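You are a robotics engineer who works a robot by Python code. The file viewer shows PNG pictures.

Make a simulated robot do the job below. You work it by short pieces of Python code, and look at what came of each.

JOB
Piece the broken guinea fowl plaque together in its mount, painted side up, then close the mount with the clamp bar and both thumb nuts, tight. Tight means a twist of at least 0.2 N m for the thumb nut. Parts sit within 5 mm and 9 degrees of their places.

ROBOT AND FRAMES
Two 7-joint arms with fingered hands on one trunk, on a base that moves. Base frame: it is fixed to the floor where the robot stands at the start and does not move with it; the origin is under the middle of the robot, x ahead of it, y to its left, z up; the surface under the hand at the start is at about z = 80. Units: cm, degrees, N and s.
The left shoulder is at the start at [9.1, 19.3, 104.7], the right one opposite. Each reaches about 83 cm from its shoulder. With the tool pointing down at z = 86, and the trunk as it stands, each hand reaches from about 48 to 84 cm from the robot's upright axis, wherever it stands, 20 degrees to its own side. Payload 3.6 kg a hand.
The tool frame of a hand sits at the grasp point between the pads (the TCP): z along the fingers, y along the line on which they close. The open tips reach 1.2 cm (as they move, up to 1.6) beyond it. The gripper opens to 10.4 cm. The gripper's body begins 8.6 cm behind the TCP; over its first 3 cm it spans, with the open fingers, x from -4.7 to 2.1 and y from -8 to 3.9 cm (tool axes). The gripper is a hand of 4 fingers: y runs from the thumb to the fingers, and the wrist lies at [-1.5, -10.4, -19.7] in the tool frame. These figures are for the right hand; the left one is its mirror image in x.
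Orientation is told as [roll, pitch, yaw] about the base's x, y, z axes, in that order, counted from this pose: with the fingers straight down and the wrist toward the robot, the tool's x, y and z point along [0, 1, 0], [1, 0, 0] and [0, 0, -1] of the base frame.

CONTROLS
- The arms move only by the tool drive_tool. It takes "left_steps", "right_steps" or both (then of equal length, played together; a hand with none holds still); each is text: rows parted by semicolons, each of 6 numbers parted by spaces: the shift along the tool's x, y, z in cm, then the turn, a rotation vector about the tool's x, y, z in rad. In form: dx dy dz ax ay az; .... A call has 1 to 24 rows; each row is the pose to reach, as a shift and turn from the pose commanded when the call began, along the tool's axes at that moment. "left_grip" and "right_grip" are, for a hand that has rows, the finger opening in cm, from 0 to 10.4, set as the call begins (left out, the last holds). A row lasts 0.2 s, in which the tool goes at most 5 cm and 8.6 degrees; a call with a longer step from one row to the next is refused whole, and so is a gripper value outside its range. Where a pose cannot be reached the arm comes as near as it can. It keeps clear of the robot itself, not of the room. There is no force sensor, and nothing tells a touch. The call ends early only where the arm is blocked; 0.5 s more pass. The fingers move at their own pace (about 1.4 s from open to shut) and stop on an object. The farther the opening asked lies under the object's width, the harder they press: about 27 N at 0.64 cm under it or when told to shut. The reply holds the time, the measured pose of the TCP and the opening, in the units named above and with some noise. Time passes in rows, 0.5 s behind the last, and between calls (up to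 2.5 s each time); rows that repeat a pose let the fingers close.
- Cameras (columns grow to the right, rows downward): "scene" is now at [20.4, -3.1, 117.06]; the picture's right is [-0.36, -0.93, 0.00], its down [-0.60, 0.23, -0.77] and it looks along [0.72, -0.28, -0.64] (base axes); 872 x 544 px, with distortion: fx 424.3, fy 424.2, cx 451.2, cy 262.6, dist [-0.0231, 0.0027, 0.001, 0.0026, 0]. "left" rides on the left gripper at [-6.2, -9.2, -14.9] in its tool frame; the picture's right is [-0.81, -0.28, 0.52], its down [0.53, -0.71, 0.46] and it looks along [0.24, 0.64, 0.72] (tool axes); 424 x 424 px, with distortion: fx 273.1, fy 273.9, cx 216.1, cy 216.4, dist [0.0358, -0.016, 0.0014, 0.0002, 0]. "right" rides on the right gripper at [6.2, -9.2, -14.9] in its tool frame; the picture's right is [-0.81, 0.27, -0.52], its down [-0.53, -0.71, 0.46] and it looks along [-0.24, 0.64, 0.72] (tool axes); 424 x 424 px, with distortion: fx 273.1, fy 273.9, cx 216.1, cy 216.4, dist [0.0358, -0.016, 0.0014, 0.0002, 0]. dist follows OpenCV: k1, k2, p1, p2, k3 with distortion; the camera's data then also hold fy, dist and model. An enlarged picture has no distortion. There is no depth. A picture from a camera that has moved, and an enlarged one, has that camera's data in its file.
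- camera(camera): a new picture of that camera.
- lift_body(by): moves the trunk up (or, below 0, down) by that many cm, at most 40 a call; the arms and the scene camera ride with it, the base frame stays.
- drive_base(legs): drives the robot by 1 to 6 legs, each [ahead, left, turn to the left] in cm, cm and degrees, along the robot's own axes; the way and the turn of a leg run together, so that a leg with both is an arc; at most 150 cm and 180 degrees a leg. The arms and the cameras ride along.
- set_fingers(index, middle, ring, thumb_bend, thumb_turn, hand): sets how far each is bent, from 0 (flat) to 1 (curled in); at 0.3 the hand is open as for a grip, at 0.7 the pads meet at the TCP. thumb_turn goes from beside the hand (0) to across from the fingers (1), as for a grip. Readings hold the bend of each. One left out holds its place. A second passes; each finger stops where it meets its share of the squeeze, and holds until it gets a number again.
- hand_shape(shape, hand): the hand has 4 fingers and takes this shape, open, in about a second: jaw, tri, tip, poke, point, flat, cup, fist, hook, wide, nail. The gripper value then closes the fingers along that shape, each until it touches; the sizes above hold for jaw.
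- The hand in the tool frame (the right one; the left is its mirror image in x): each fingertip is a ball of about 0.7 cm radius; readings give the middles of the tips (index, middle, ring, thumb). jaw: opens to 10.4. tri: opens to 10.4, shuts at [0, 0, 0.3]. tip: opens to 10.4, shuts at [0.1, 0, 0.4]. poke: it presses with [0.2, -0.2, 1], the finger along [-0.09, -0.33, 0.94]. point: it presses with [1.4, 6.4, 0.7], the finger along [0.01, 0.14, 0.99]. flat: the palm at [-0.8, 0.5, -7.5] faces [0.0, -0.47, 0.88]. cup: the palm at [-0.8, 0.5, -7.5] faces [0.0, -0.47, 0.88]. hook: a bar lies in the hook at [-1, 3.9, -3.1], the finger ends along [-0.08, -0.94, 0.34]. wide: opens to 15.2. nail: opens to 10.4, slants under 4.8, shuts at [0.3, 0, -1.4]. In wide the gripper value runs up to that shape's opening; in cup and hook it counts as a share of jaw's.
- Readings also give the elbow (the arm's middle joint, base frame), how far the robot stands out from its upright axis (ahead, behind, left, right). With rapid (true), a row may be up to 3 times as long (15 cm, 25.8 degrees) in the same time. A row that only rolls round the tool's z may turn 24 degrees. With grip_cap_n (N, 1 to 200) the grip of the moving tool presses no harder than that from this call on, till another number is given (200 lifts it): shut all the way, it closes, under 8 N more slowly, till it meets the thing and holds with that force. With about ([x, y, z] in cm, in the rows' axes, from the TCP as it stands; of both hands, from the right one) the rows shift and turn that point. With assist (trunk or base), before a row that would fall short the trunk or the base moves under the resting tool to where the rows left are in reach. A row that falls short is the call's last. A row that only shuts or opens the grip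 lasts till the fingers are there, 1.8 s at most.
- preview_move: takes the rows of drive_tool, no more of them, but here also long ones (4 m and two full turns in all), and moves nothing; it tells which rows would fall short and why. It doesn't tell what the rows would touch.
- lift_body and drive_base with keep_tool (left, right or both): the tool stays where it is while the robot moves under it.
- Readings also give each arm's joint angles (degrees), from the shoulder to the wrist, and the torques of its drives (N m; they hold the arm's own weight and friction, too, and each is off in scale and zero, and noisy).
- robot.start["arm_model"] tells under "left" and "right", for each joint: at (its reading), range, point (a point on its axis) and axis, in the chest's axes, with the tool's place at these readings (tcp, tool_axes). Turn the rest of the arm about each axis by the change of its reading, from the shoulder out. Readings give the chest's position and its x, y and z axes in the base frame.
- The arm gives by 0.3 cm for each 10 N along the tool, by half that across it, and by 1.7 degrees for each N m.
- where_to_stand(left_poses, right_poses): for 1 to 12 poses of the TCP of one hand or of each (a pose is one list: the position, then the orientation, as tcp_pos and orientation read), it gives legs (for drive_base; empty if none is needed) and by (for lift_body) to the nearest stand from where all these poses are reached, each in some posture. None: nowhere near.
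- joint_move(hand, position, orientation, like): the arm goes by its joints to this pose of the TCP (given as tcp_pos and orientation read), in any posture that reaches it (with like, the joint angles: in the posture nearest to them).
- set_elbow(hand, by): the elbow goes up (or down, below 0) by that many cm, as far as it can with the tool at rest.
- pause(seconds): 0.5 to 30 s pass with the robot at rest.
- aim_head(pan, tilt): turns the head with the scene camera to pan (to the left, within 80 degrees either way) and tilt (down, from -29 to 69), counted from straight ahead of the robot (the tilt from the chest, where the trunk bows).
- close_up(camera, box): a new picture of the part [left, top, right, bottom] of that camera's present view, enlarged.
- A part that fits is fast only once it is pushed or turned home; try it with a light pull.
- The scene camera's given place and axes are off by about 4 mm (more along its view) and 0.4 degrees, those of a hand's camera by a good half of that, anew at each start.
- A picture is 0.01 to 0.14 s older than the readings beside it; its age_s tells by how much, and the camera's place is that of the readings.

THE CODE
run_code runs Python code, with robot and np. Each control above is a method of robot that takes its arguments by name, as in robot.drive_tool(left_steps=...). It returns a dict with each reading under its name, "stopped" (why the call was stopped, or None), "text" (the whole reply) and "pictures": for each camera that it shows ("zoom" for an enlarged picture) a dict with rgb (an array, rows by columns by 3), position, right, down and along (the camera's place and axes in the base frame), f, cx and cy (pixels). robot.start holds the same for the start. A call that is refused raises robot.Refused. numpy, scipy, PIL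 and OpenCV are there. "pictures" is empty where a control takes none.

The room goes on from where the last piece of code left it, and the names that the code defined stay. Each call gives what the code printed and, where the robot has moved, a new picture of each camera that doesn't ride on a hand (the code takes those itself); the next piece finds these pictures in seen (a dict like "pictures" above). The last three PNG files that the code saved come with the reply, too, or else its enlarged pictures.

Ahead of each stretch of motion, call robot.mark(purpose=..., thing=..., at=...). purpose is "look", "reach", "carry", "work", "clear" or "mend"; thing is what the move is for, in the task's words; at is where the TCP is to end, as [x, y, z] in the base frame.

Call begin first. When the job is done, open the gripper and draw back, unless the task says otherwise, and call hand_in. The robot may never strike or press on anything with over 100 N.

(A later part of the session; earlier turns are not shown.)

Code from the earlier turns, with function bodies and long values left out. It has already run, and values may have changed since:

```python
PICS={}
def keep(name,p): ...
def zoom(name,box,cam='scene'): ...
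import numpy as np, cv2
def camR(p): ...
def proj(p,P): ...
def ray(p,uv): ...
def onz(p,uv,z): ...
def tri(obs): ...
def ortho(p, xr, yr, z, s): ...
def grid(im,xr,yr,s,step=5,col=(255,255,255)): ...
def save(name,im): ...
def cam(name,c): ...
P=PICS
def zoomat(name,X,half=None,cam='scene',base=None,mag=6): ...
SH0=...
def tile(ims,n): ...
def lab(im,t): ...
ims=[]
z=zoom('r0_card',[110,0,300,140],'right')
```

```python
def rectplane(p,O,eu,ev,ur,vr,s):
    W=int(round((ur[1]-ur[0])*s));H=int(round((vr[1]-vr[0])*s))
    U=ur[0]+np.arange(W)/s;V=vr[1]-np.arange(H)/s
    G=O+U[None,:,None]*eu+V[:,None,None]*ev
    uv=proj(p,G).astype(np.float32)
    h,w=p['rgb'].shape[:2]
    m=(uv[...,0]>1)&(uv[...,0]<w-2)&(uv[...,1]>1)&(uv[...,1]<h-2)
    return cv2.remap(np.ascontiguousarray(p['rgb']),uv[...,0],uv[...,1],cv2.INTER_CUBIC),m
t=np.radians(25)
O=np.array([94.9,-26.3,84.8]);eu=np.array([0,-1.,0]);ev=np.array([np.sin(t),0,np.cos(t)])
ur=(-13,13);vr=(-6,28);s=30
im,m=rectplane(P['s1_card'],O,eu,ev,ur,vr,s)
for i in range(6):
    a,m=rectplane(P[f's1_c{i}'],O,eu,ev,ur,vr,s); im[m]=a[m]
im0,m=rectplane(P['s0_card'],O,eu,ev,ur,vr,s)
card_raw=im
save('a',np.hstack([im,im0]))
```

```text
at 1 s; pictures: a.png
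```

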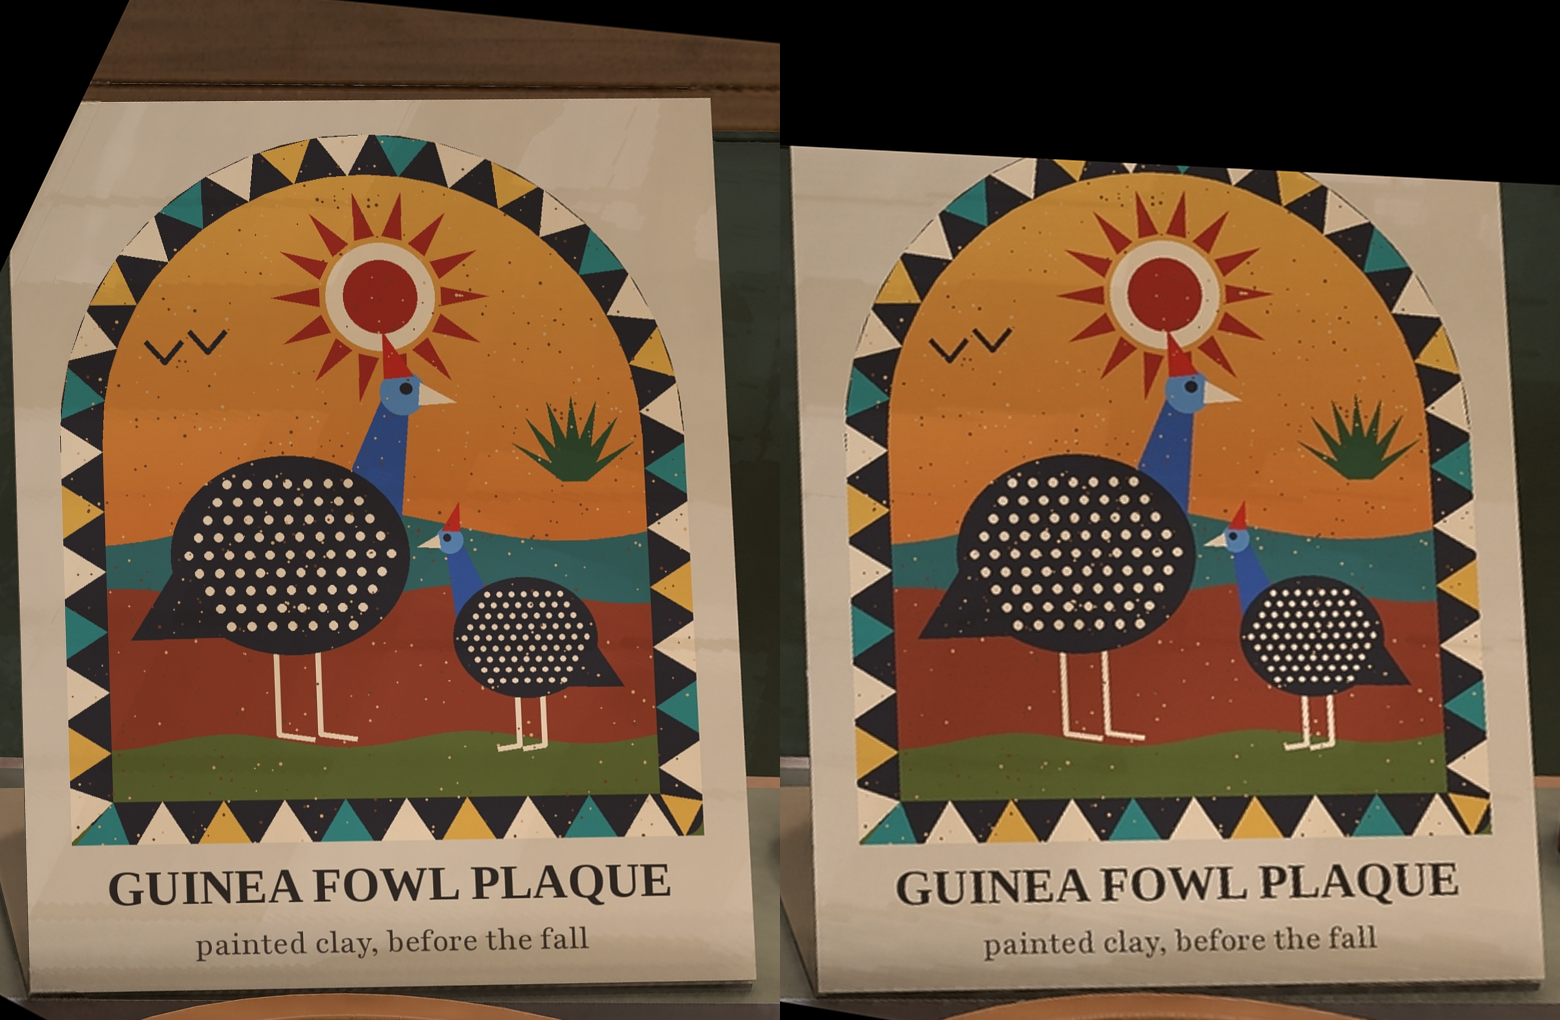

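```python
from scipy.optimize import least_squares
from scipy.spatial.transform import Rotation as Rot
from scipy import ndimage as ndi
def edgepts(g,p0,p1,n=40,w=8,sign=0):
    p0=np.array(p0,float);p1=np.array(p1,float);d=(p1-p0)/np.linalg.norm(p1-p0);nn=np.array([-d[1],d[0]])
    out=[];ts=np.arange(-w,w+.01,0.25)
    for a in np.linspace(0.03,0.97,n):
        c=p0+(p1-p0)*a;q=c+ts[:,None]*nn
        v=np.stack([ndi.map_coordinates(g[...,k].astype(float),[q[:,1],q[:,0]],order=1) for k in range(3)],-1)
        gr=np.linalg.norm(np.gradient(ndi.gaussian_filter1d(v,3,axis=0),axis=0),axis=1)
        i=gr[4:-4].argmax()+4;out.append(q[i])
    return np.array(out)
def fitline(pts,thr=0.7):
    m=np.ones(len(pts),bool)
    vx,vy,x0,y0=cv2.fitLine(pts.astype(np.float32),cv2.DIST_L1,0,0.01,0.01).ravel()
    c=np.array([x0,y0]);d=np.array([vx,vy])
    for _ in range(4):
        r=(pts-c)@np.array([-d[1],d[0]]);m=np.abs(r)<max(thr,1.5*np.median(np.abs(r)))
        c=pts[m].mean(0);d=np.linalg.svd(pts[m]-c)[2][0]
    return c,d,m.sum()
def inter(a,b):
    t=np.linalg.solve(np.c_[a[1],-b[1]],b[0]-a[0]);return a[0]+a[1]*t[0]
Ls={}
for n,(a,b) in {'top':((90,101),(711,98)),'right':((711,98),(755,970)),'left':((12,270),(29,980)),'pb':((72,845),(704,834)),'il':((104,450),(113,800)),'ir':((645,450),(660,793)),'ib':((113,801),(660,793))}.items():
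    Ls[n]=fitline(edgepts(card_raw,a,b,w=5));print(n,Ls[n])
src=np.array([inter(Ls['top'],Ls['left']),inter(Ls['top'],Ls['right']),inter(Ls['pb'],Ls['right']),inter(Ls['pb'],Ls['left'])])
W3=O+(ur[0]+src[:,0]/s)[:,None]*eu+(vr[1]-src[:,1]/s)[:,None]*ev
C=P['s1']['position'];rays=W3-C
def onpl(a):
    n=Rot.from_rotvec([0,a[0],a[1]]).apply(np.cross(eu,ev))
    return C+rays*(((O-C)@n)/(rays@n))[:,None]
def res(a):
    q=onpl(a);e=np.roll(q,-1,0)-q;e/=np.linalg.norm(e,axis=1,keepdims=True)
    return (e*np.roll(e,-1,0)).sum(1)
so=least_squares(res,[0,0]);q=onpl(so.x);print(np.degrees(so.x),so.fun,q,np.linalg.norm(np.roll(q,-1,0)-q,axis=1))
```

```text
top (array([400.49987923,  99.47500029]), array([ 0.99997844, -0.00656688]), np.int64(40))
right (array([732.90636912, 534.00472449]), array([0.05250364, 0.99862073]), np.int64(40))
left (array([ 19.65024355, 625.02034628]), array([0.02766208, 0.99961733]), np.int64(40))
pb (array([400.83840035, 839.89506155]), array([ 0.99986496, -0.01643373]), np.int64(38))
il (array([107.52671298, 626.05169331]), array([-0.02985746, -0.99955417]), np.int64(37))
ir (array([651.18016647, 620.40730336]), array([0.04920651, 0.99878863]), np.int64(36))
ib (array([386.69722298, 797.60432336]), array([ 0.99987565, -0.01576952]), np.int64(35))
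[4.98208251 2.06739607] [-8.32915198e-05 -2.99418612e-05  1.49091724e-04 -3.58583437e-05] [[107.16455866 -13.60873852 106.85713302]
 [108.08332808 -37.89474772 106.89384189]
 [ 95.35612758 -38.40748139  84.81498662]
 [ 94.43884687 -14.12445142  84.78066576]] [24.3034098  25.48961315 24.30037297 25.48686146]
at 1 s; pictures: none, as the robot has not moved
```

```python
eu=(q[2]-q[3])/np.linalg.norm(q[2]-q[3]);ev=(q[0]-q[3])/np.linalg.norm(q[0]-q[3]);O=(q[2]+q[3])/2
ur=(-12,12);vr=(-1.5,26);s=40
im,m=rectplane(P['s1_card'],O,eu,ev,ur,vr,s)
for i in range(6):
    a,m=rectplane(P[f's1_c{i}'],O,eu,ev,ur,vr,s); im[m]=a[m]
REF=im;save('ref',REF)
```

```text
at 1 s; pictures: ref.png
```

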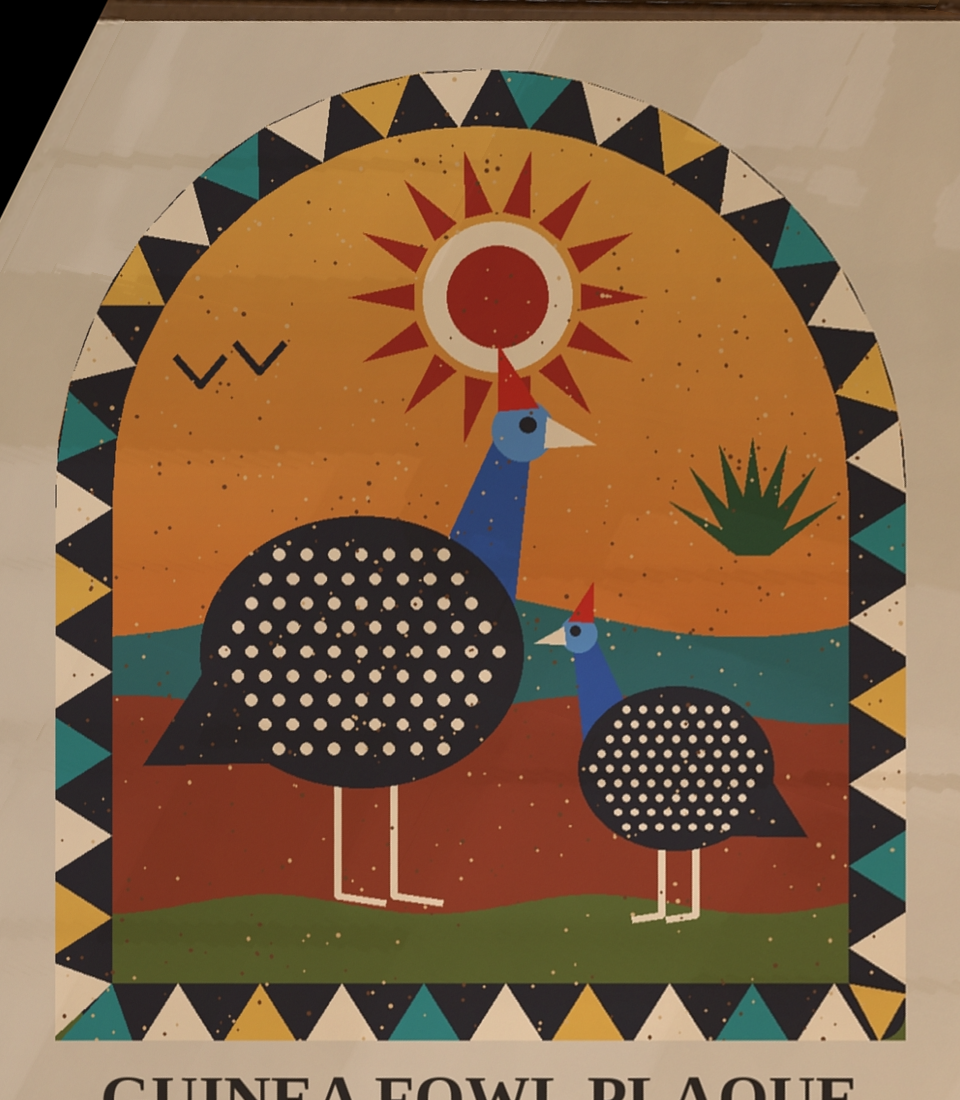

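```python
S=40
k_=21.25/21
im,m=rectplane(P['s1_card'],O+eu*0.015,eu*k_,ev*k_,(-12,12),(-1.5,25.5),S)
for i in range(6):
    a,m=rectplane(P[f's1_c{i}'],O+eu*0.015,eu*k_,ev*k_,(-12,12),(-1.5,25.5),S); im[m]=a[m]
REF=im;save('ref',REF)
def uv2ref(q): q=np.asarray(q,float);return np.stack([(q[...,0]+12)*S,(25.5-q[...,1])*S],-1)
def ref2uv(q): q=np.asarray(q,float);return np.stack([q[...,0]/S-12,25.5-q[...,1]/S],-1)
rough={
'A':[(181,62),(198,93),(207,112),(219,177),(113,220),(96,199),(69,143)],
'B':[(412,64),(467,81),(515,85),(527,115),(528,147),(490,195),(463,256),(370,236)],
'C':[(697,77),(745,68),(802,70),(803,258),(768,259),(712,241),(703,173),(682,102)],
'D':[(995,76),(1056,111),(1124,135),(1087,207),(1035,198),(984,199),(979,150),(986,83)],
'E':[(1359,60),(1384,77),(1394,128),(1413,176),(1367,236),(1320,227),(1274,199),(1285,140),(1304,85)],
'F':[(1620,75),(1668,63),(1704,64),(1707,214),(1674,217),(1608,207),(1591,182),(1599,128)],
'G':[(165,375),(225,448),(217,490),(175,507),(92,511),(82,460),(57,416),(115,385)],
'H':[(461,362),(495,380),(514,415),(508,475),(457,521),(410,482),(359,457),(403,405)],
'I':[(757,381),(790,435),(836,484),(777,536),(735,487),(689,457),(692,418)],
'J':[(989,392),(1050,394),(1111,381),(1123,445),(1122,493),(1028,519),(990,492),(983,437)],
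'K':[(1373,343),(1413,385),(1427,417),(1398,480),(1383,537),(1310,541),(1274,536),(1283,470),(1312,402)],
'L':[(1671,371),(1700,412),(1736,446),(1659,531),(1561,440),(1594,395),(1635,388)],
'M':[(121,648),(190,695),(240,755),(268,817),(185,838),(125,800),(80,763),(77,730),(108,683)],
'N':[(372,703),(430,694),(490,696),(540,707),(532,742),(534,792),(473,850),(386,795),(383,740)],
'O':[(735,713),(800,698),(838,722),(863,748),(790,817),(720,850),(670,861),(667,785)],
'P':[(1060,655),(1152,701),(1115,767),(1071,821),(1028,805),(998,715)],
}
names=list(SH0)
def tile2w(k,pts):
    i=names.index(k);pts=np.array(pts,float)-[300*(i%6),300*(i//6)]
    x,y=SH0[k];return np.c_[x+6-pts[:,1]/25,y+6-pts[:,0]/25]
POLYW={k:tile2w(k,v) for k,v in rough.items()}
def lin(im): return (im.astype(np.float32)/255)
def coarse(p,polyw,z):
    c=polyw.mean(0);s=10
    o=lin(ortho(p,(c[0]-6,c[0]+6),(c[1]-6,c[1]+6),z,40));o=cv2.resize(o,None,fx=.25,fy=.25,interpolation=cv2.INTER_AREA)
    mk=np.zeros((120,120),np.uint8);cv2.fillPoly(mk,[np.round(np.c_[(c[1]+6-polyw[:,1])*s,(c[0]+6-polyw[:,0])*s]).astype(np.int32)],1);mk=cv2.erode(mk,np.ones((3,3)))
    R=cv2.resize(lin(REF),None,fx=.25,fy=.25,interpolation=cv2.INTER_AREA);R=cv2.copyMakeBorder(R,60,60,60,60,cv2.BORDER_CONSTANT,value=(.5,.5,.5))
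    out=[]
    for a in range(0,360,3):
        M=cv2.getRotationMatrix2D((60,60),a,1);t=cv2.warpAffine(o,M,(120,120));m=cv2.warpAffine(mk,M,(120,120),flags=0)
        r=np.nan_to_num(cv2.matchTemplate(R,t,cv2.TM_CCOEFF_NORMED,mask=m.astype(np.float32)),nan=-1,posinf=-1,neginf=-1);r[r>1.001]=-1
        _,mx,_,loc=cv2.minMaxLoc(r);out.append((mx,a,loc))
    out.sort(reverse=True);mx,a,loc=out[0]
    uv=ref2uv(np.array(loc)*4.)
    return mx,a,uv,c
CO={}
for k in rough:
    p=P['l0_'+k] if k in 'ABCDE' else P['s1_'+k]
    CO[k]=coarse(p,POLYW[k],81.5);print(k,CO[k])
```

```text
A (0.8779439330101013, 144, array([-3.7,  2.3]), array([65.75142857, 11.81142857]))
B (0.9738163948059082, 15, array([-7.3,  4.4]), array([56.105,  0.64 ]))
C (0.9820345640182495, 180, array([-8. , 10.6]), array([76.76, 10.44]))
D (0.9112714529037476, 81, array([4. , 8.8]), array([69.205,  2.27 ]))
E (0.896314263343811, 96, array([-2.6,  7. ]), array([89.09777778, -2.27777778]))
F (0.9360182881355286, 357, array([8.1, 7.7]), array([104.25 , -45.855]))
G (0.9745824337005615, 135, array([ 2.9, 16. ]), array([ 86.54, -46.14]))
H (0.9688089489936829, 189, array([ 0.7, 11.2]), array([ 72.515, -48.535]))
I (0.87626713514328, 210, array([3.4, 5.2]), array([ 62.22571429, -46.64857143]))
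J (0.8795773386955261, 18, array([-3. , 19.2]), array([ 52.235, -46.48 ]))
K (0.9667527675628662, 255, array([ 5.4, 19.5]), array([ 52.72888889, -57.60222222]))
L (0.9548478722572327, 42, array([7.5, 2.9]), array([ 50.45428571, -67.53428571]))
M (0.9380775690078735, 108, array([-7. , 17.3]), array([ 56.19333333, -81.29555556]))
N (0.9612269997596741, 279, array([ 8.4, 13.6]), array([ 69.23777778, -88.8       ]))
O (0.9643269181251526, 156, array([-1.5, 21.8]), array([ 80.03 , -92.015]))
P (0.940458357334137, 228, array([-4.7, 11.9]), array([ 96.14      , -95.52666667]))
at 1 s; pictures: ref.png
```

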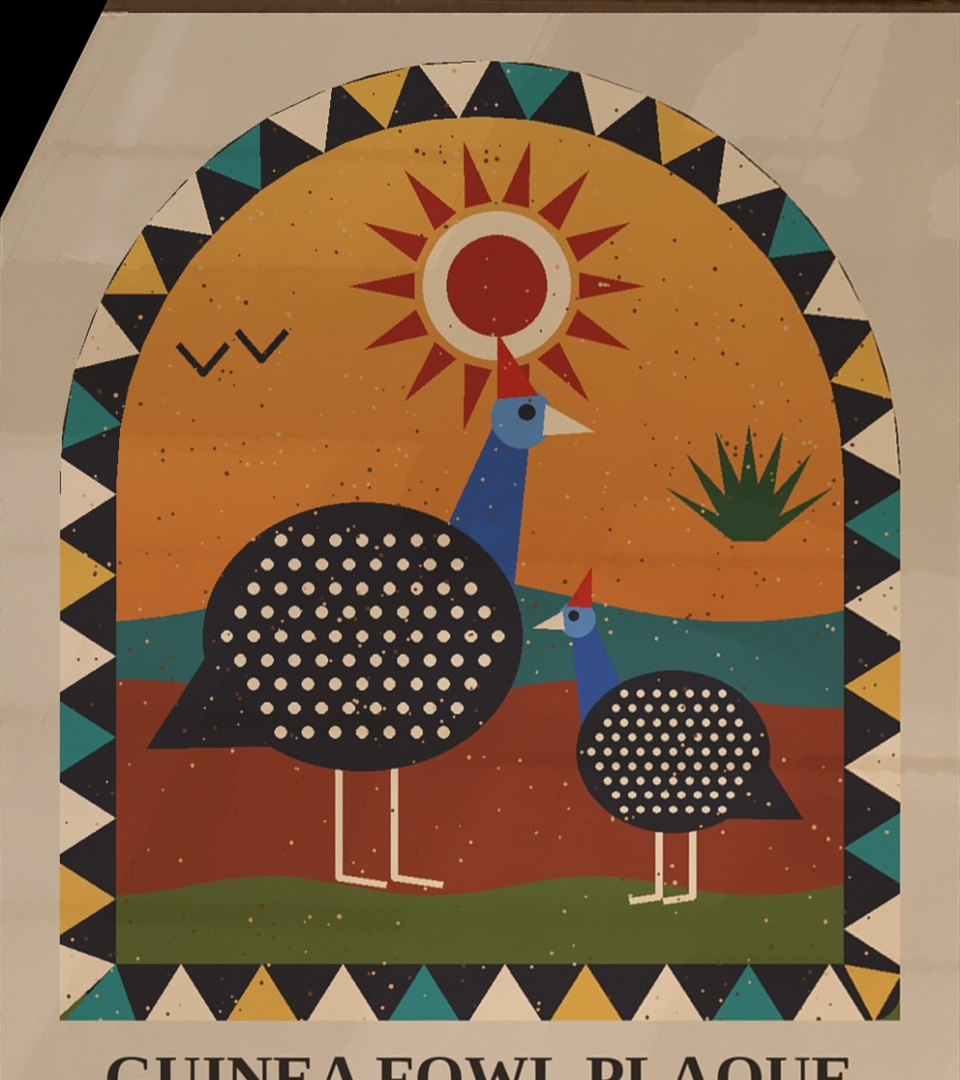

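```python
lib2=r'''
def R2(a): a=np.radians(a);return np.array([[np.cos(a),-np.sin(a)],[np.sin(a),np.cos(a)]])
def p2w(pose,uv):
    # pose=(x,y,theta) of plaque origin ; plaque u -> -y, v -> +x at theta=0
    uv=np.asarray(uv,float);return np.stack([uv[...,1],-uv[...,0]],-1)@R2(pose[2]).T+np.array(pose[:2])
def w2p(pose,xy):
    d=(np.asarray(xy,float)[...,:2]-np.array(pose[:2]))@R2(pose[2]);return np.stack([-d[...,1],d[...,0]],-1)
def polymask(poly,er=0):
    mk=np.zeros(REF.shape[:2],np.uint8);cv2.fillPoly(mk,[np.round(uv2ref(poly)*16).astype(np.int32)],1,shift=4)
    if er>0: mk=(cv2.distanceTransform(mk,cv2.DIST_L2,5)>er*S).astype(np.uint8)
    return mk>0
def unwarp(p,pose,z):
    H,W=REF.shape[:2];g=np.stack(np.meshgrid(np.arange(W),np.arange(H)),-1)
    w=p2w(pose,ref2uv(g));uv=proj(p,np.concatenate([w,np.full((H,W,1),z)],-1)).astype(np.float32)
    return cv2.remap(np.ascontiguousarray(p['rgb']),uv[...,0],uv[...,1],cv2.INTER_CUBIC)
def register(p,poly,pose,z,free='xyt',sig=(0.25,0.12,0.05),valid=None,tilt=(0,0)):
    """photometric fit of a shard (poly in plaque coords). returns pose,z,scale,score,tilt"""
    c=np.mean(poly,0);cw=p2w(pose,c);x=np.array([cw[0],cw[1],pose[2],z,1.0,tilt[0],tilt[1]])
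    idx=[i for i,ch in enumerate('xytzsab') if ch in free]
    def pts(x,uv):
        d=(uv-c)*x[4];w=np.stack([d[...,1],-d[...,0]],-1)@R2(x[2]).T
        return np.concatenate([w+x[:2],(x[3]+w[...,0]*x[5]+w[...,1]*x[6])[...,None]],-1)
    lo=np.floor(uv2ref(poly).min(0)-30).astype(int).clip(0);hi=np.ceil(uv2ref(poly).max(0)+30).astype(int);hi=np.minimum(hi,REF.shape[1::-1])
    G=np.stack(np.meshgrid(np.arange(lo[0],hi[0],2),np.arange(lo[1],hi[1],2)),-1);UV=ref2uv(G)
    mk=polymask(poly,0.12)[G[...,1],G[...,0]]
    ref=cv2.GaussianBlur(REF.astype(np.float32),(0,0),0.8)[G[...,1],G[...,0]]/255
    img=p['rgb'].astype(np.float32)/255
    if valid is not None:
        uv=proj(p,pts(x,UV)).astype(np.float32);mk&=cv2.remap(valid.astype(np.uint8),uv[...,0],uv[...,1],0)>0
    uv=proj(p,pts(x,UV));mk&=(uv[...,0]>2)&(uv[...,1]>2)&(uv[...,0]<img.shape[1]-3)&(uv[...,1]<img.shape[0]-3)
    if mk.sum()<50: return None
    mf=mk.astype(np.float32)
    for sg in sig:
        sp=sg*S/2;den=cv2.GaussianBlur(mf,(0,0),sp)[mk][:,None]
        bl=lambda a:cv2.GaussianBlur(a*mf[...,None],(0,0),sp)[mk]/den
        Rb=bl(ref);A=np.c_[Rb,np.ones(len(Rb))];Ap=np.linalg.pinv(A)
        def f(v):
            y=x.copy();y[idx]=v;uv=proj(p,pts(y,UV))
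            a=np.stack([ndi.map_coordinates(img[...,k],[uv[...,1],uv[...,0]],order=1,mode='nearest') for k in range(3)],-1).astype(np.float32)
            b=bl(a);r=b-A@(Ap@b)
            return (r/np.sqrt(b.var(0).sum())).ravel()
        st=np.array([.01,.01,.2,.01,.003,.003,.003])[idx]
        def jac(v):
            return np.stack([(f(v+np.eye(len(v))[i]*st[i])-f(v-np.eye(len(v))[i]*st[i]))/(2*st[i]) for i in range(len(v))],1)
        so=least_squares(f,x[idx],jac,x_scale=st,loss='soft_l1',f_scale=0.15,max_nfev=15);x[idx]=so.x
    score=1-(so.fun**2).sum()/mk.sum()
    t=x[:2]-R2(x[2])@np.array([c[1],-c[0]])
    return dict(pose=np.array([t[0],t[1],x[2]]),z=x[3],s=x[4],score=score,c=x[:2].copy(),tilt=x[5:7].copy(),frac=mk.sum()*4/polymask(poly,0.12).sum())
'''
open('lib2.py','w').write(lib2);exec(lib2)
POSE={};POLY={}
def frompose(a,uv,c):
    th=-a;t=c-R2(th)@np.array([uv[1],-uv[0]]);return np.array([t[0],t[1],th])
def pic0(k): return P['l0_'+k] if k in 'ABCDE' else P['s1_'+k]
for k in rough:
    mx,a,uv,c=CO[k];po=frompose(a,uv,c);poly=w2p(po,POLYW[k])
    r=register(pic0(k),poly,po,81.5);POSE[k]=r['pose'];POLY[k]=w2p(r['pose'],POLYW[k])
    r2=register(pic0(k),POLY[k],POSE[k],81.5,free='xyts',sig=(0.05,))
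    print(k,r['pose'].round(2),round(r['score'],3),'scale',round(r2['s'],3),round(r2['score'],3))
def compose(keys):
    out=(REF*0.3).astype(np.uint8)
    for k in keys:
        m=polymask(POLY[k]);out[m]=unwarp(pic0(k),POSE[k],81.5)[m]
    for k in keys:
        cv2.polylines(out,[np.round(uv2ref(POLY[k])).astype(np.int32)],True,(0,255,0),1)
        cv2.putText(out,k,tuple(uv2ref(POLY[k].mean(0)).astype(int).tolist()),0,1,(255,255,255),2)
    return out
save('a',compose(list(rough)))
```

```text
A [  65.39   16.08 -144.84] 0.878 scale 0.994 0.896
B [ 50.12  -5.38 -13.91] 0.998 scale 1.003 0.998
C [  87.25   18.45 -179.7 ] 0.997 scale 0.998 0.998
D [ 71.51  11.66 -79.05] 0.98 scale 0.996 0.982
E [ 87.06   4.8  -94.55] 0.98 scale 0.999 0.99
F [  96.33  -38.01 -358.02] 0.973 scale 1.012 0.986
G [  99.83  -36.92 -134.72] 0.983 scale 1.009 0.991
H [  83.39  -51.14 -189.53] 0.974 scale 1.008 0.976
I [  65.07  -52.22 -209.11] 0.881 scale 1.005 0.935
J [ 33.07 -43.28 -18.26] 0.944 scale 0.985 0.944
K [  52.68  -77.87 -254.54] 0.984 scale 1.011 0.993
L [ 53.3  -60.08 -42.31] 0.994 scale 1.01 0.998
M [  54.47  -62.83 -106.7 ] 0.982 scale 1.01 0.983
N [  58.94 -101.11 -278.15] 0.98 scale 1.009 0.985
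O [  99.4   -82.13 -156.64] 0.975 scale 1.015 0.987
P [ 107.51 -101.27 -227.91] 0.937 scale 1.009 0.949
at 1 s; pictures: a.png
```

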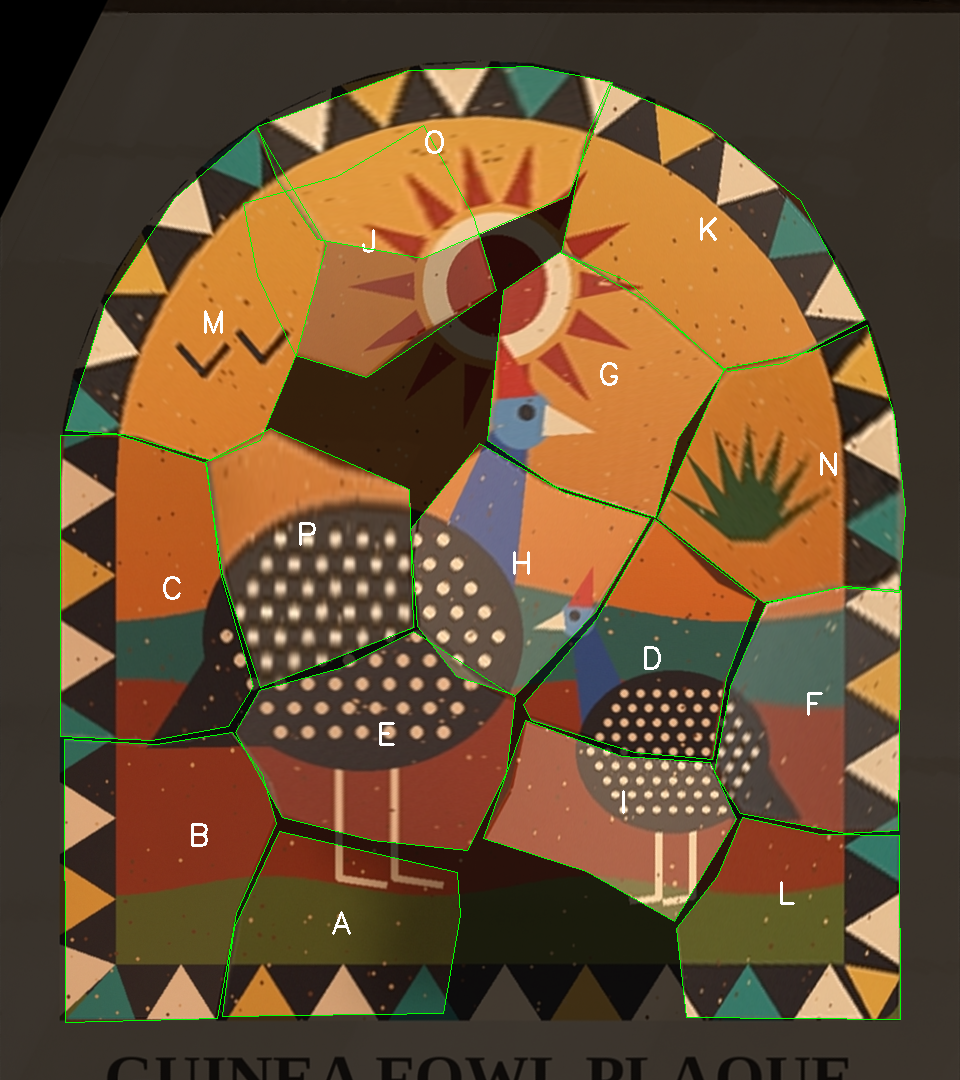

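```python
sun=np.array([0.42,18.35])
sw=p2w(POSE['J'],sun)
for da in (-2,-3,-1):
    th=POSE['J'][2]+da*360/14;po=np.r_[sw-R2(th)@np.array([sun[1],-sun[0]]),th]
    r=register(pic0('J'),w2p(po,POLYW['J']),po,81.5);print(da,r)
    if da==-2: best=r
POSE['J']=best['pose'];POLY['J']=w2p(POSE['J'],POLYW['J'])
def view(k,p,pose,z,poly=None,s=60,half=5,c=None):
    c=np.round(POLY[k].mean(0)) if c is None else c
    n=int(2*half*s);g=np.stack(np.meshgrid(c[0]-half+np.arange(n)/s,c[1]+half-np.arange(n)/s),-1)
    uv=proj(p,np.concatenate([p2w(pose,g),np.full((n,n,1),z)],-1)).astype(np.float32)
    im=cv2.remap(np.ascontiguousarray(p['rgb']),uv[...,0],uv[...,1],cv2.INTER_CUBIC)
    im=(255*(im/255.)**0.75).astype(np.uint8)
    if poly is not None:
        for q in poly: cv2.circle(im,(int(round((q[0]-c[0]+half)*s)),int(round((c[1]+half-q[1])*s))),2,(0,255,0),-1)
    return lab(im,f'{k} {c}')
ks=list(rough)
for i in range(3):
    save('abc'[i],tile([view(k,pic0(k),POSE[k],81.5,POLY[k]) for k in ks[6*i:6*i+6]],3))
```

```text
-2 {'pose': array([ 44.33892672, -32.09042123, -69.48597575]), 'z': np.float64(81.5), 's': np.float64(1.0), 'score': np.float64(0.9170122405487825), 'c': array([ 52.23497133, -46.46535721]), 'tilt': array([0., 0.]), 'frac': np.float64(0.999699904515073)}
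-3 {'pose': array([ 52.47498415, -31.18271374, -95.27486253]), 'z': np.float64(81.5), 's': np.float64(1.0), 'score': np.float64(0.6650052341528593), 'c': array([ 52.23252821, -46.46020594]), 'tilt': array([0., 0.]), 'frac': np.float64(1.0002735379397123)}
-1 {'pose': array([ 37.44439496, -36.39589491, -43.92470728]), 'z': np.float64(81.5), 's': np.float64(1.0), 'score': np.float64(0.9317707326523978), 'c': array([ 52.2364539 , -46.47439123]), 'tilt': array([0., 0.]), 'frac': np.float64(0.9999452144852901)}
at 1 s; pictures: a.png, b.png, c.png
```

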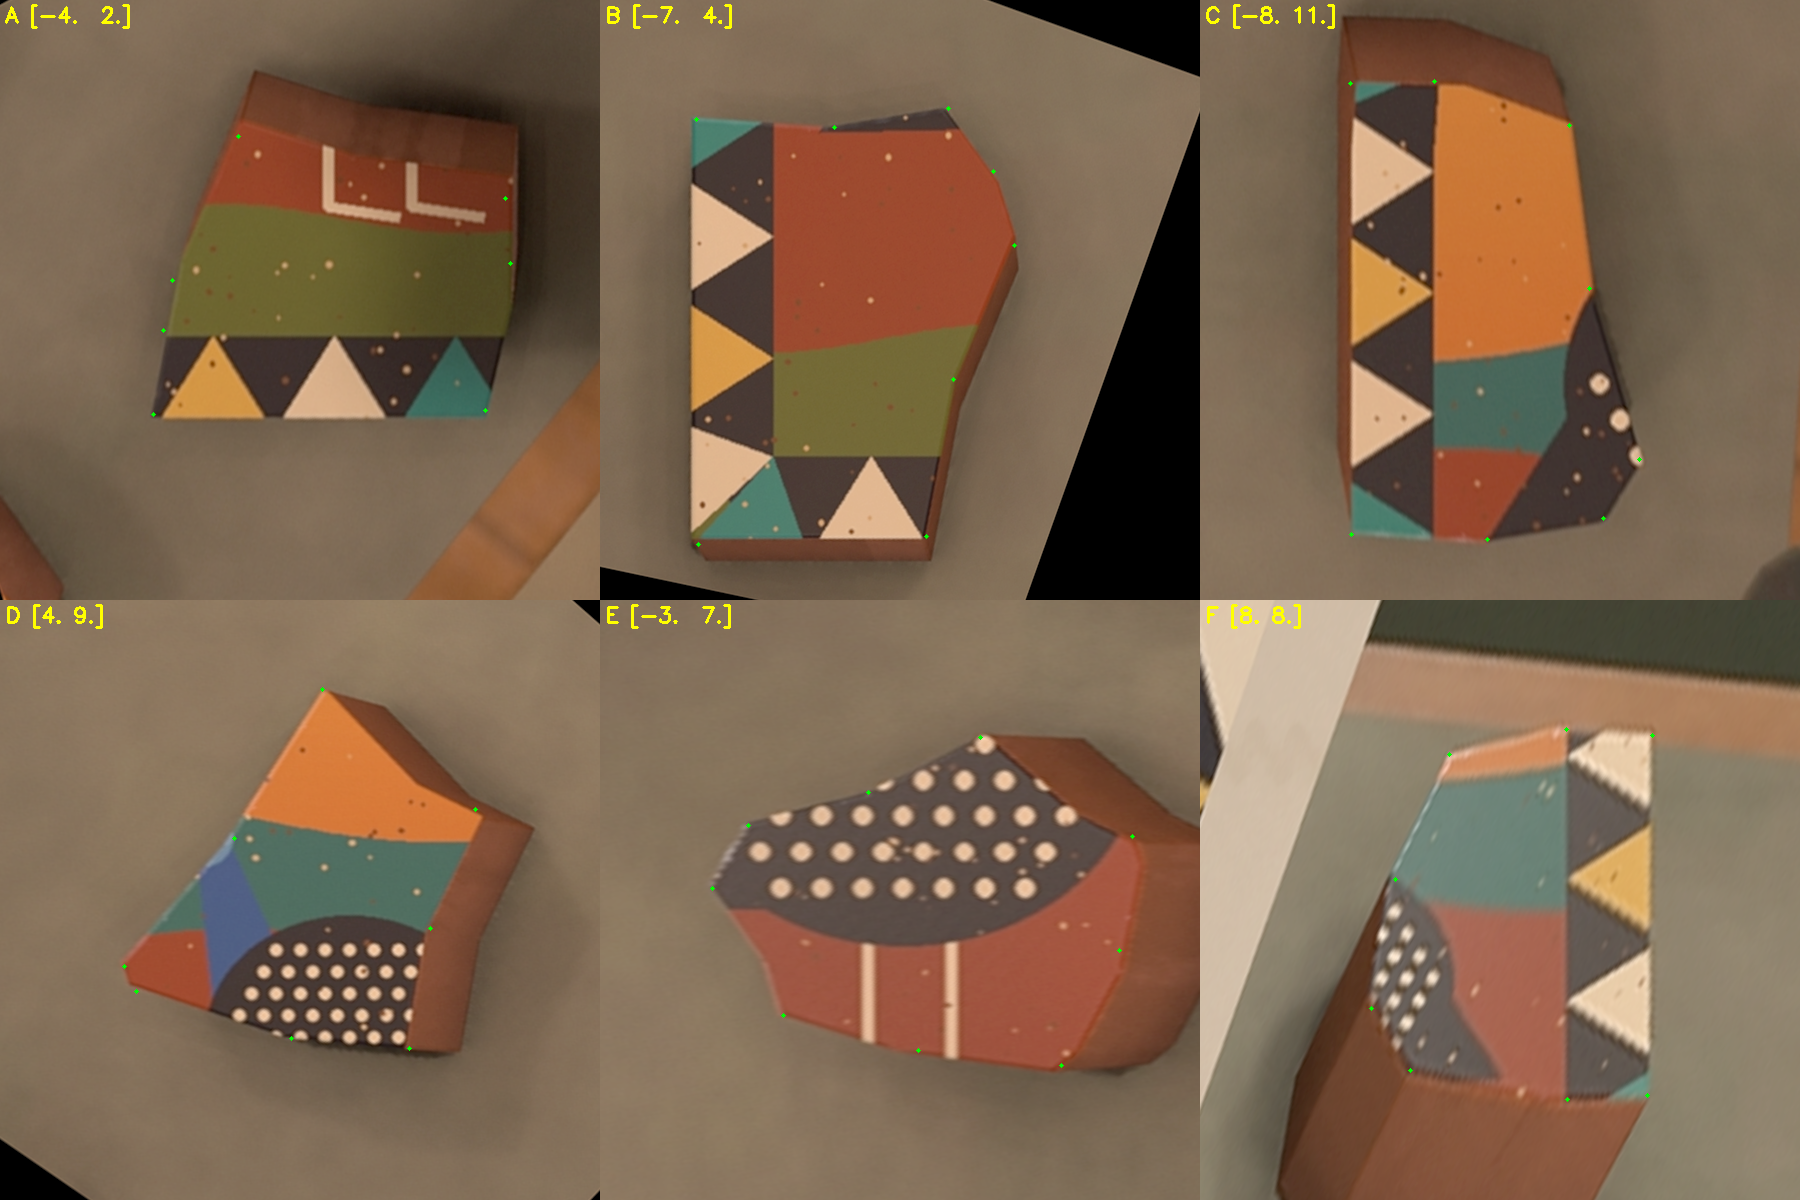

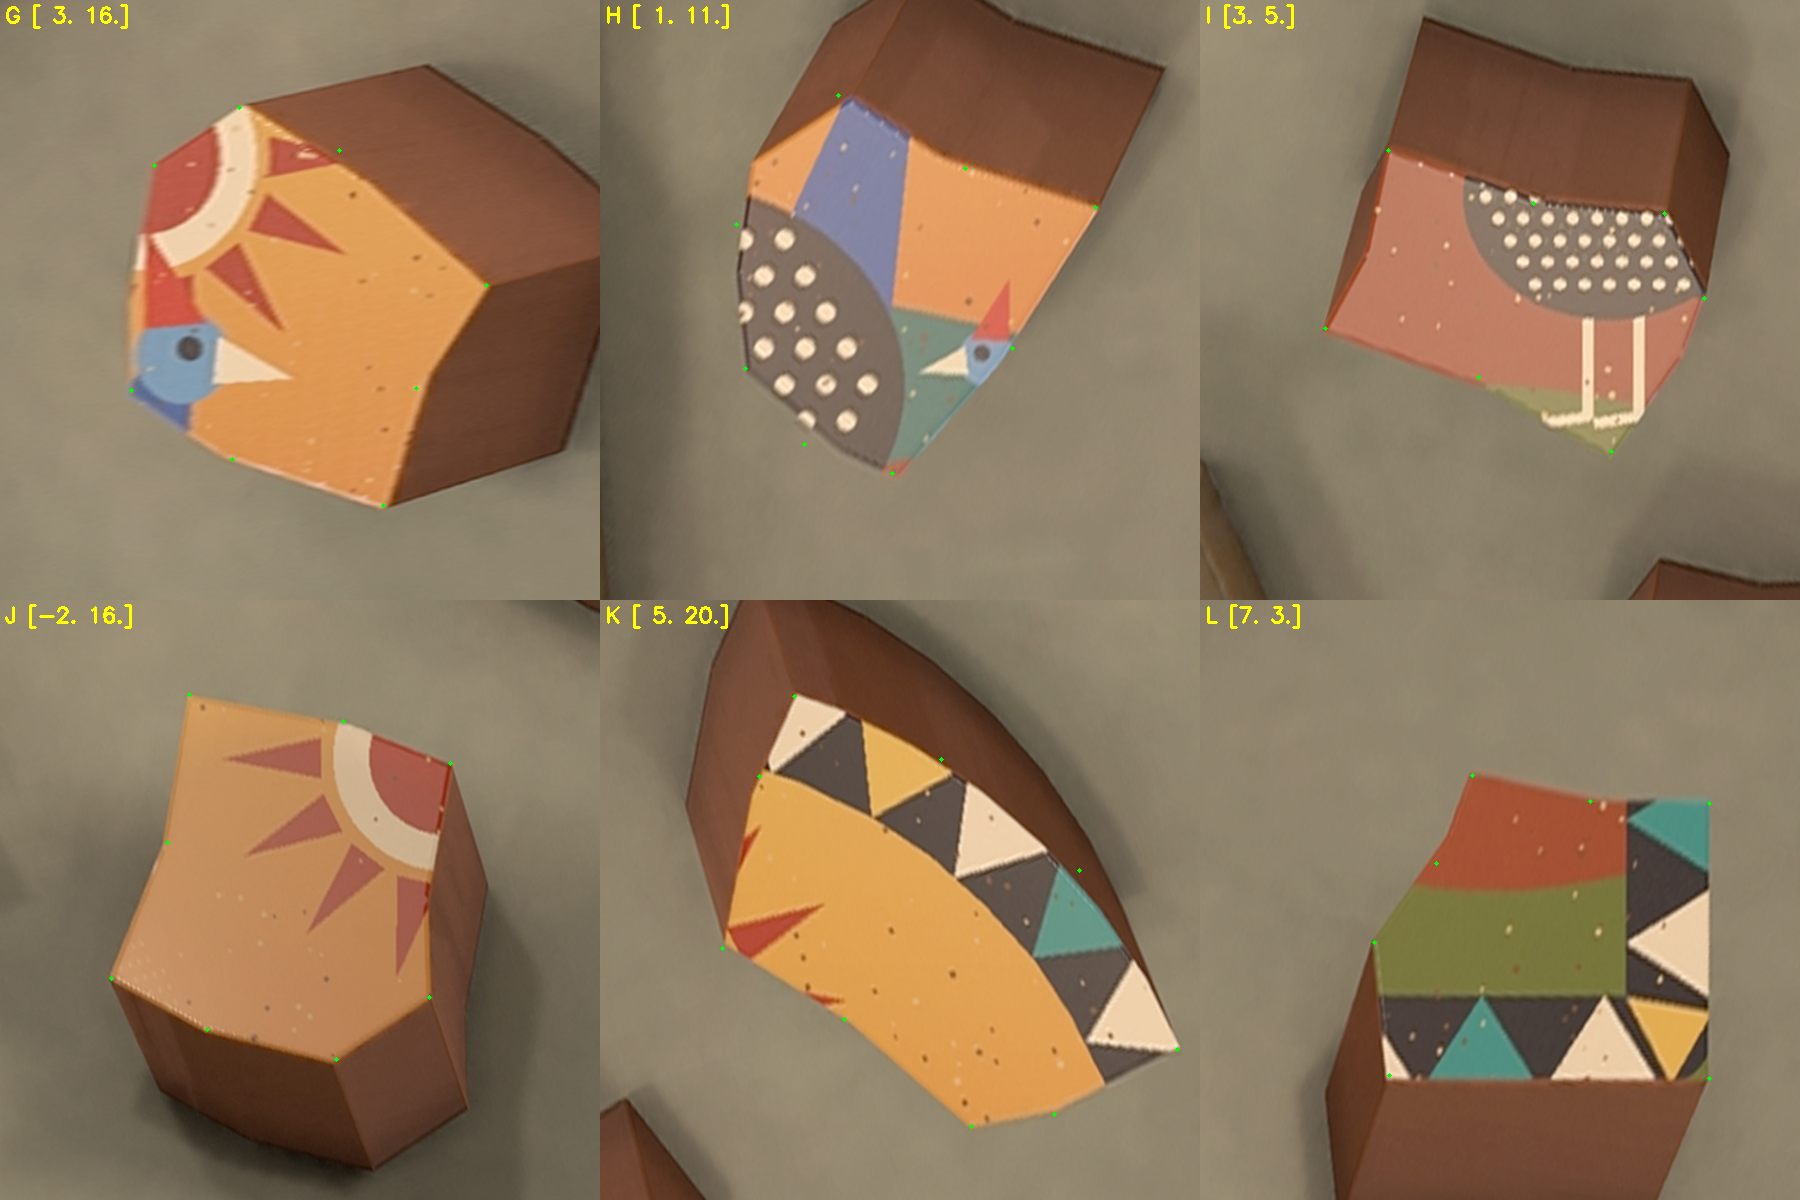

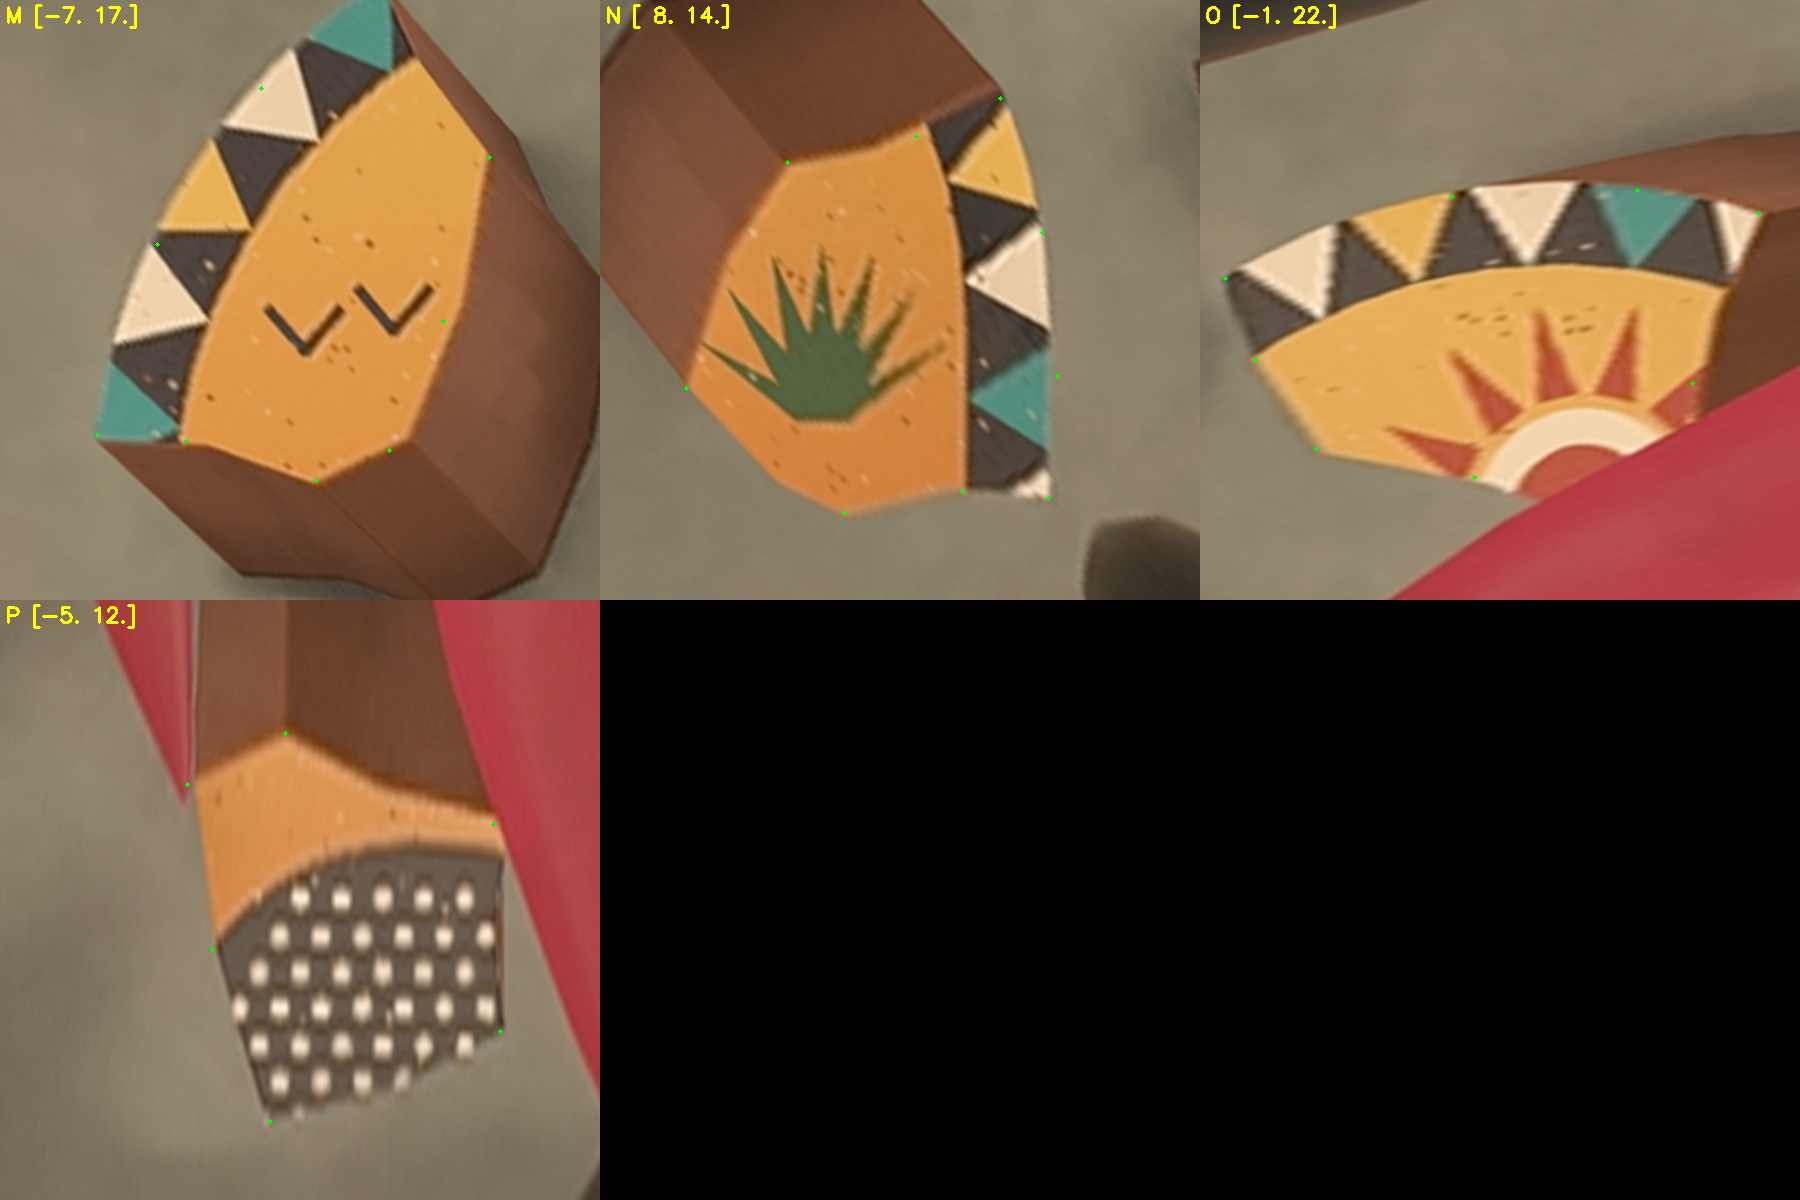

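```python
VT={
'A':((-4,2),(0,0),[(153,417),(490,417),(512,290),(511,176),(365,154),(240,121),(181,265)]),
'B':((-7,4),(600,0),[(693,119),(820,127),(946,108),(996,175),(1014,240),(953,380),(925,539),(693,539)]),
'C':((-8,11),(1200,0),[(1353,83),(1455,86),(1568,125),(1591,288),(1641,463),(1604,519),(1482,540),(1353,534)]),
'D':((4,9),(0,600),[(325,689),(416,783),(481,814),(427,928),(408,1047),(285,1036),(131,984),(123,963),(229,841)]),
'E':((-3,7),(600,600),[(985,735),(1060,805),(1133,838),(1140,875),(1118,972),(1061,1068),(930,1054),(784,1016),(762,958),(713,888),(748,823),(868,793)]),
'F':((8,8),(1200,600),[(1449,755),(1560,730),(1648,733),(1648,1096),(1555,1095),(1410,1070),(1373,1005),(1395,878)]),
'G':((3,16),(0,0),[(243,106),(350,171),(486,286),(428,375),(386,505),(233,459),(132,394),(129,310),(154,166)]),
'H':((1,11),(600,0),[(849,98),(947,160),(1097,208),(1009,346),(900,471),(887,469),(825,438),(747,369),(738,270),(752,162)]),
'I':((3,5),(1200,0),[(1388,151),(1540,201),(1665,213),(1703,295),(1680,358),(1611,454),(1478,379),(1327,328),(1367,255)]),
'J':((-2,16),(0,600),[(189,695),(343,722),(451,763),(427,915),(430,997),(337,1060),(207,1030),(112,980),(165,843)]),
'K':((5,20),(600,600),[(798,696),'arc',(1177,1047),(1054,1113),(972,1126),(845,1019),(726,943),(756,790)]),
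'L':((7,3),(1200,600),[(1473,775),(1595,800),(1708,802),(1708,1078),(1387,1078),(1375,942),(1446,840)]),
'M':((-7,17),(0,0),[(99,436),(200,444),(316,481),(410,439),(459,302),(488,157),(420,60),(386,-8),'arc']),
'N':((8,14),(600,0),[(788,164),(868,150),(1000,99),'arc',(1048,330),(1048,497),(963,491),(845,514),(778,479),(689,388),(728,252)]),
'O':((-1,22),(1200,0),[(1228,280),'arc',(1766,214),(1724,298),(1688,462),(1590,520),(1474,479),(1318,449),(1257,360)]),
'P':((-5,12),(0,600),[(286,737),(385,789),(497,817),(501,925),(503,1031),(385,1088),(268,1120),(218,945),(196,779)]),
}
ARC=np.array([0,13.5])
for k,(c,o,pts) in VT.items():
    q=[None if t=='arc' else np.array([c[0]-5+(t[0]-o[0])/60,c[1]+5-(t[1]-o[1])/60]) for t in pts];out=[]
    for i,t in enumerate(q):
        if t is None:
            a=q[i-1]-ARC;b=q[(i+1)%len(q)]-ARC;a0=np.arctan2(a[1],a[0]);a1=np.arctan2(b[1],b[0])
            for an in np.linspace(a0,a1,8)[1:-1]: out.append(ARC+10.46*np.array([np.cos(an),np.sin(an)]))
        else: out.append(t)
    POLY[k]=np.array(out)
POLY['Q']=np.array([(-0.75,0.05),(5.03,0.05),(4.82,2.27),(2.6,3.6),(0.05,4.45),(-0.37,4.05),(-0.38,2.17)])
def area(p): return 0.5*np.sum(p[:,0]*np.roll(p[:,1],-1)-p[:,1]*np.roll(p[:,0],-1))
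def cent(p):
    cr=p[:,0]*np.roll(p[:,1],-1)-p[:,1]*np.roll(p[:,0],-1);return ((p+np.roll(p,-1,0))*cr[:,None]).sum(0)/(3*cr.sum())
for k in POLY:
    if area(POLY[k])<0: POLY[k]=POLY[k][::-1].copy()
CEN={k:cent(POLY[k]) for k in POLY}
print({k:(round(area(POLY[k]),1),CEN[k].round(1).tolist()) for k in POLY})
out=(REF*0.6).astype(np.uint8)
for k in POLY:
    cv2.polylines(out,[np.round(uv2ref(POLY[k])*16).astype(np.int32)],True,(0,255,0),1,cv2.LINE_AA,4)
    cv2.putText(out,k,tuple(uv2ref(CEN[k]).astype(int).tolist()),0,1,(255,255,255),2)
save('a',out)
try:
    import shapely;print('shapely')
except Exception as e: print(e)
for nm,kw in {'Q':dict(right_poses=[[100,-85,82,0,0,0]]),'P':dict(right_poses=[[96,-95,82,0,0,-60]]),'F':dict(right_poses=[[104,-46,82,0,0,0]]),'top':dict(right_poses=[[84,-24,83,0,0,90]]),'O':dict(right_poses=[[80,-92,82,0,0,-70],[84,-24,83,0,0,90]])}.items():
    try: print(nm,robot.where_to_stand(**kw)['text'])
    except Exception as e: print(nm,e)
```

```text
{'A': (np.float64(23.9), [-3.3, 2.2]), 'B': (np.float64(32.1), [-8.1, 3.7]), 'C': (np.float64(30.0), [-8.4, 10.6]), 'D': (np.float64(19.2), [4.3, 9.1]), 'E': (np.float64(26.5), [-2.3, 6.8]), 'F': (np.float64(23.8), [8.5, 7.7]), 'G': (np.float64(25.4), [2.8, 15.9]), 'H': (np.float64(22.7), [0.8, 11.4]), 'I': (np.float64(18.4), [3.4, 5.1]), 'J': (np.float64(24.5), [-2.2, 16.3]), 'K': (np.float64(30.5), [5.6, 19.6]), 'L': (np.float64(24.0), [7.9, 2.3]), 'M': (np.float64(33.4), [-6.9, 17.6]), 'N': (np.float64(30.8), [7.8, 13.6]), 'O': (np.float64(34.9), [-0.9, 21.4]), 'P': (np.float64(23.8), [-4.2, 11.6]), 'Q': (np.float64(19.0), [1.9, 1.8])}
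No module named 'shapely'
Q legs: [[37.5, -45.0, 0.0]]
by: 0.0
P legs: [[37.5, -45.0, 0.0]]
by: 0.0
F legs: [[37.5, -22.5, 0.0]]
by: 0.0
top legs: [[30.0, -7.5, 0.0]]
by: 0.0
O legs: [[30.0, -30.0, 0.0]]
by: -10.0
at 1 s; pictures: scene, a.png
```

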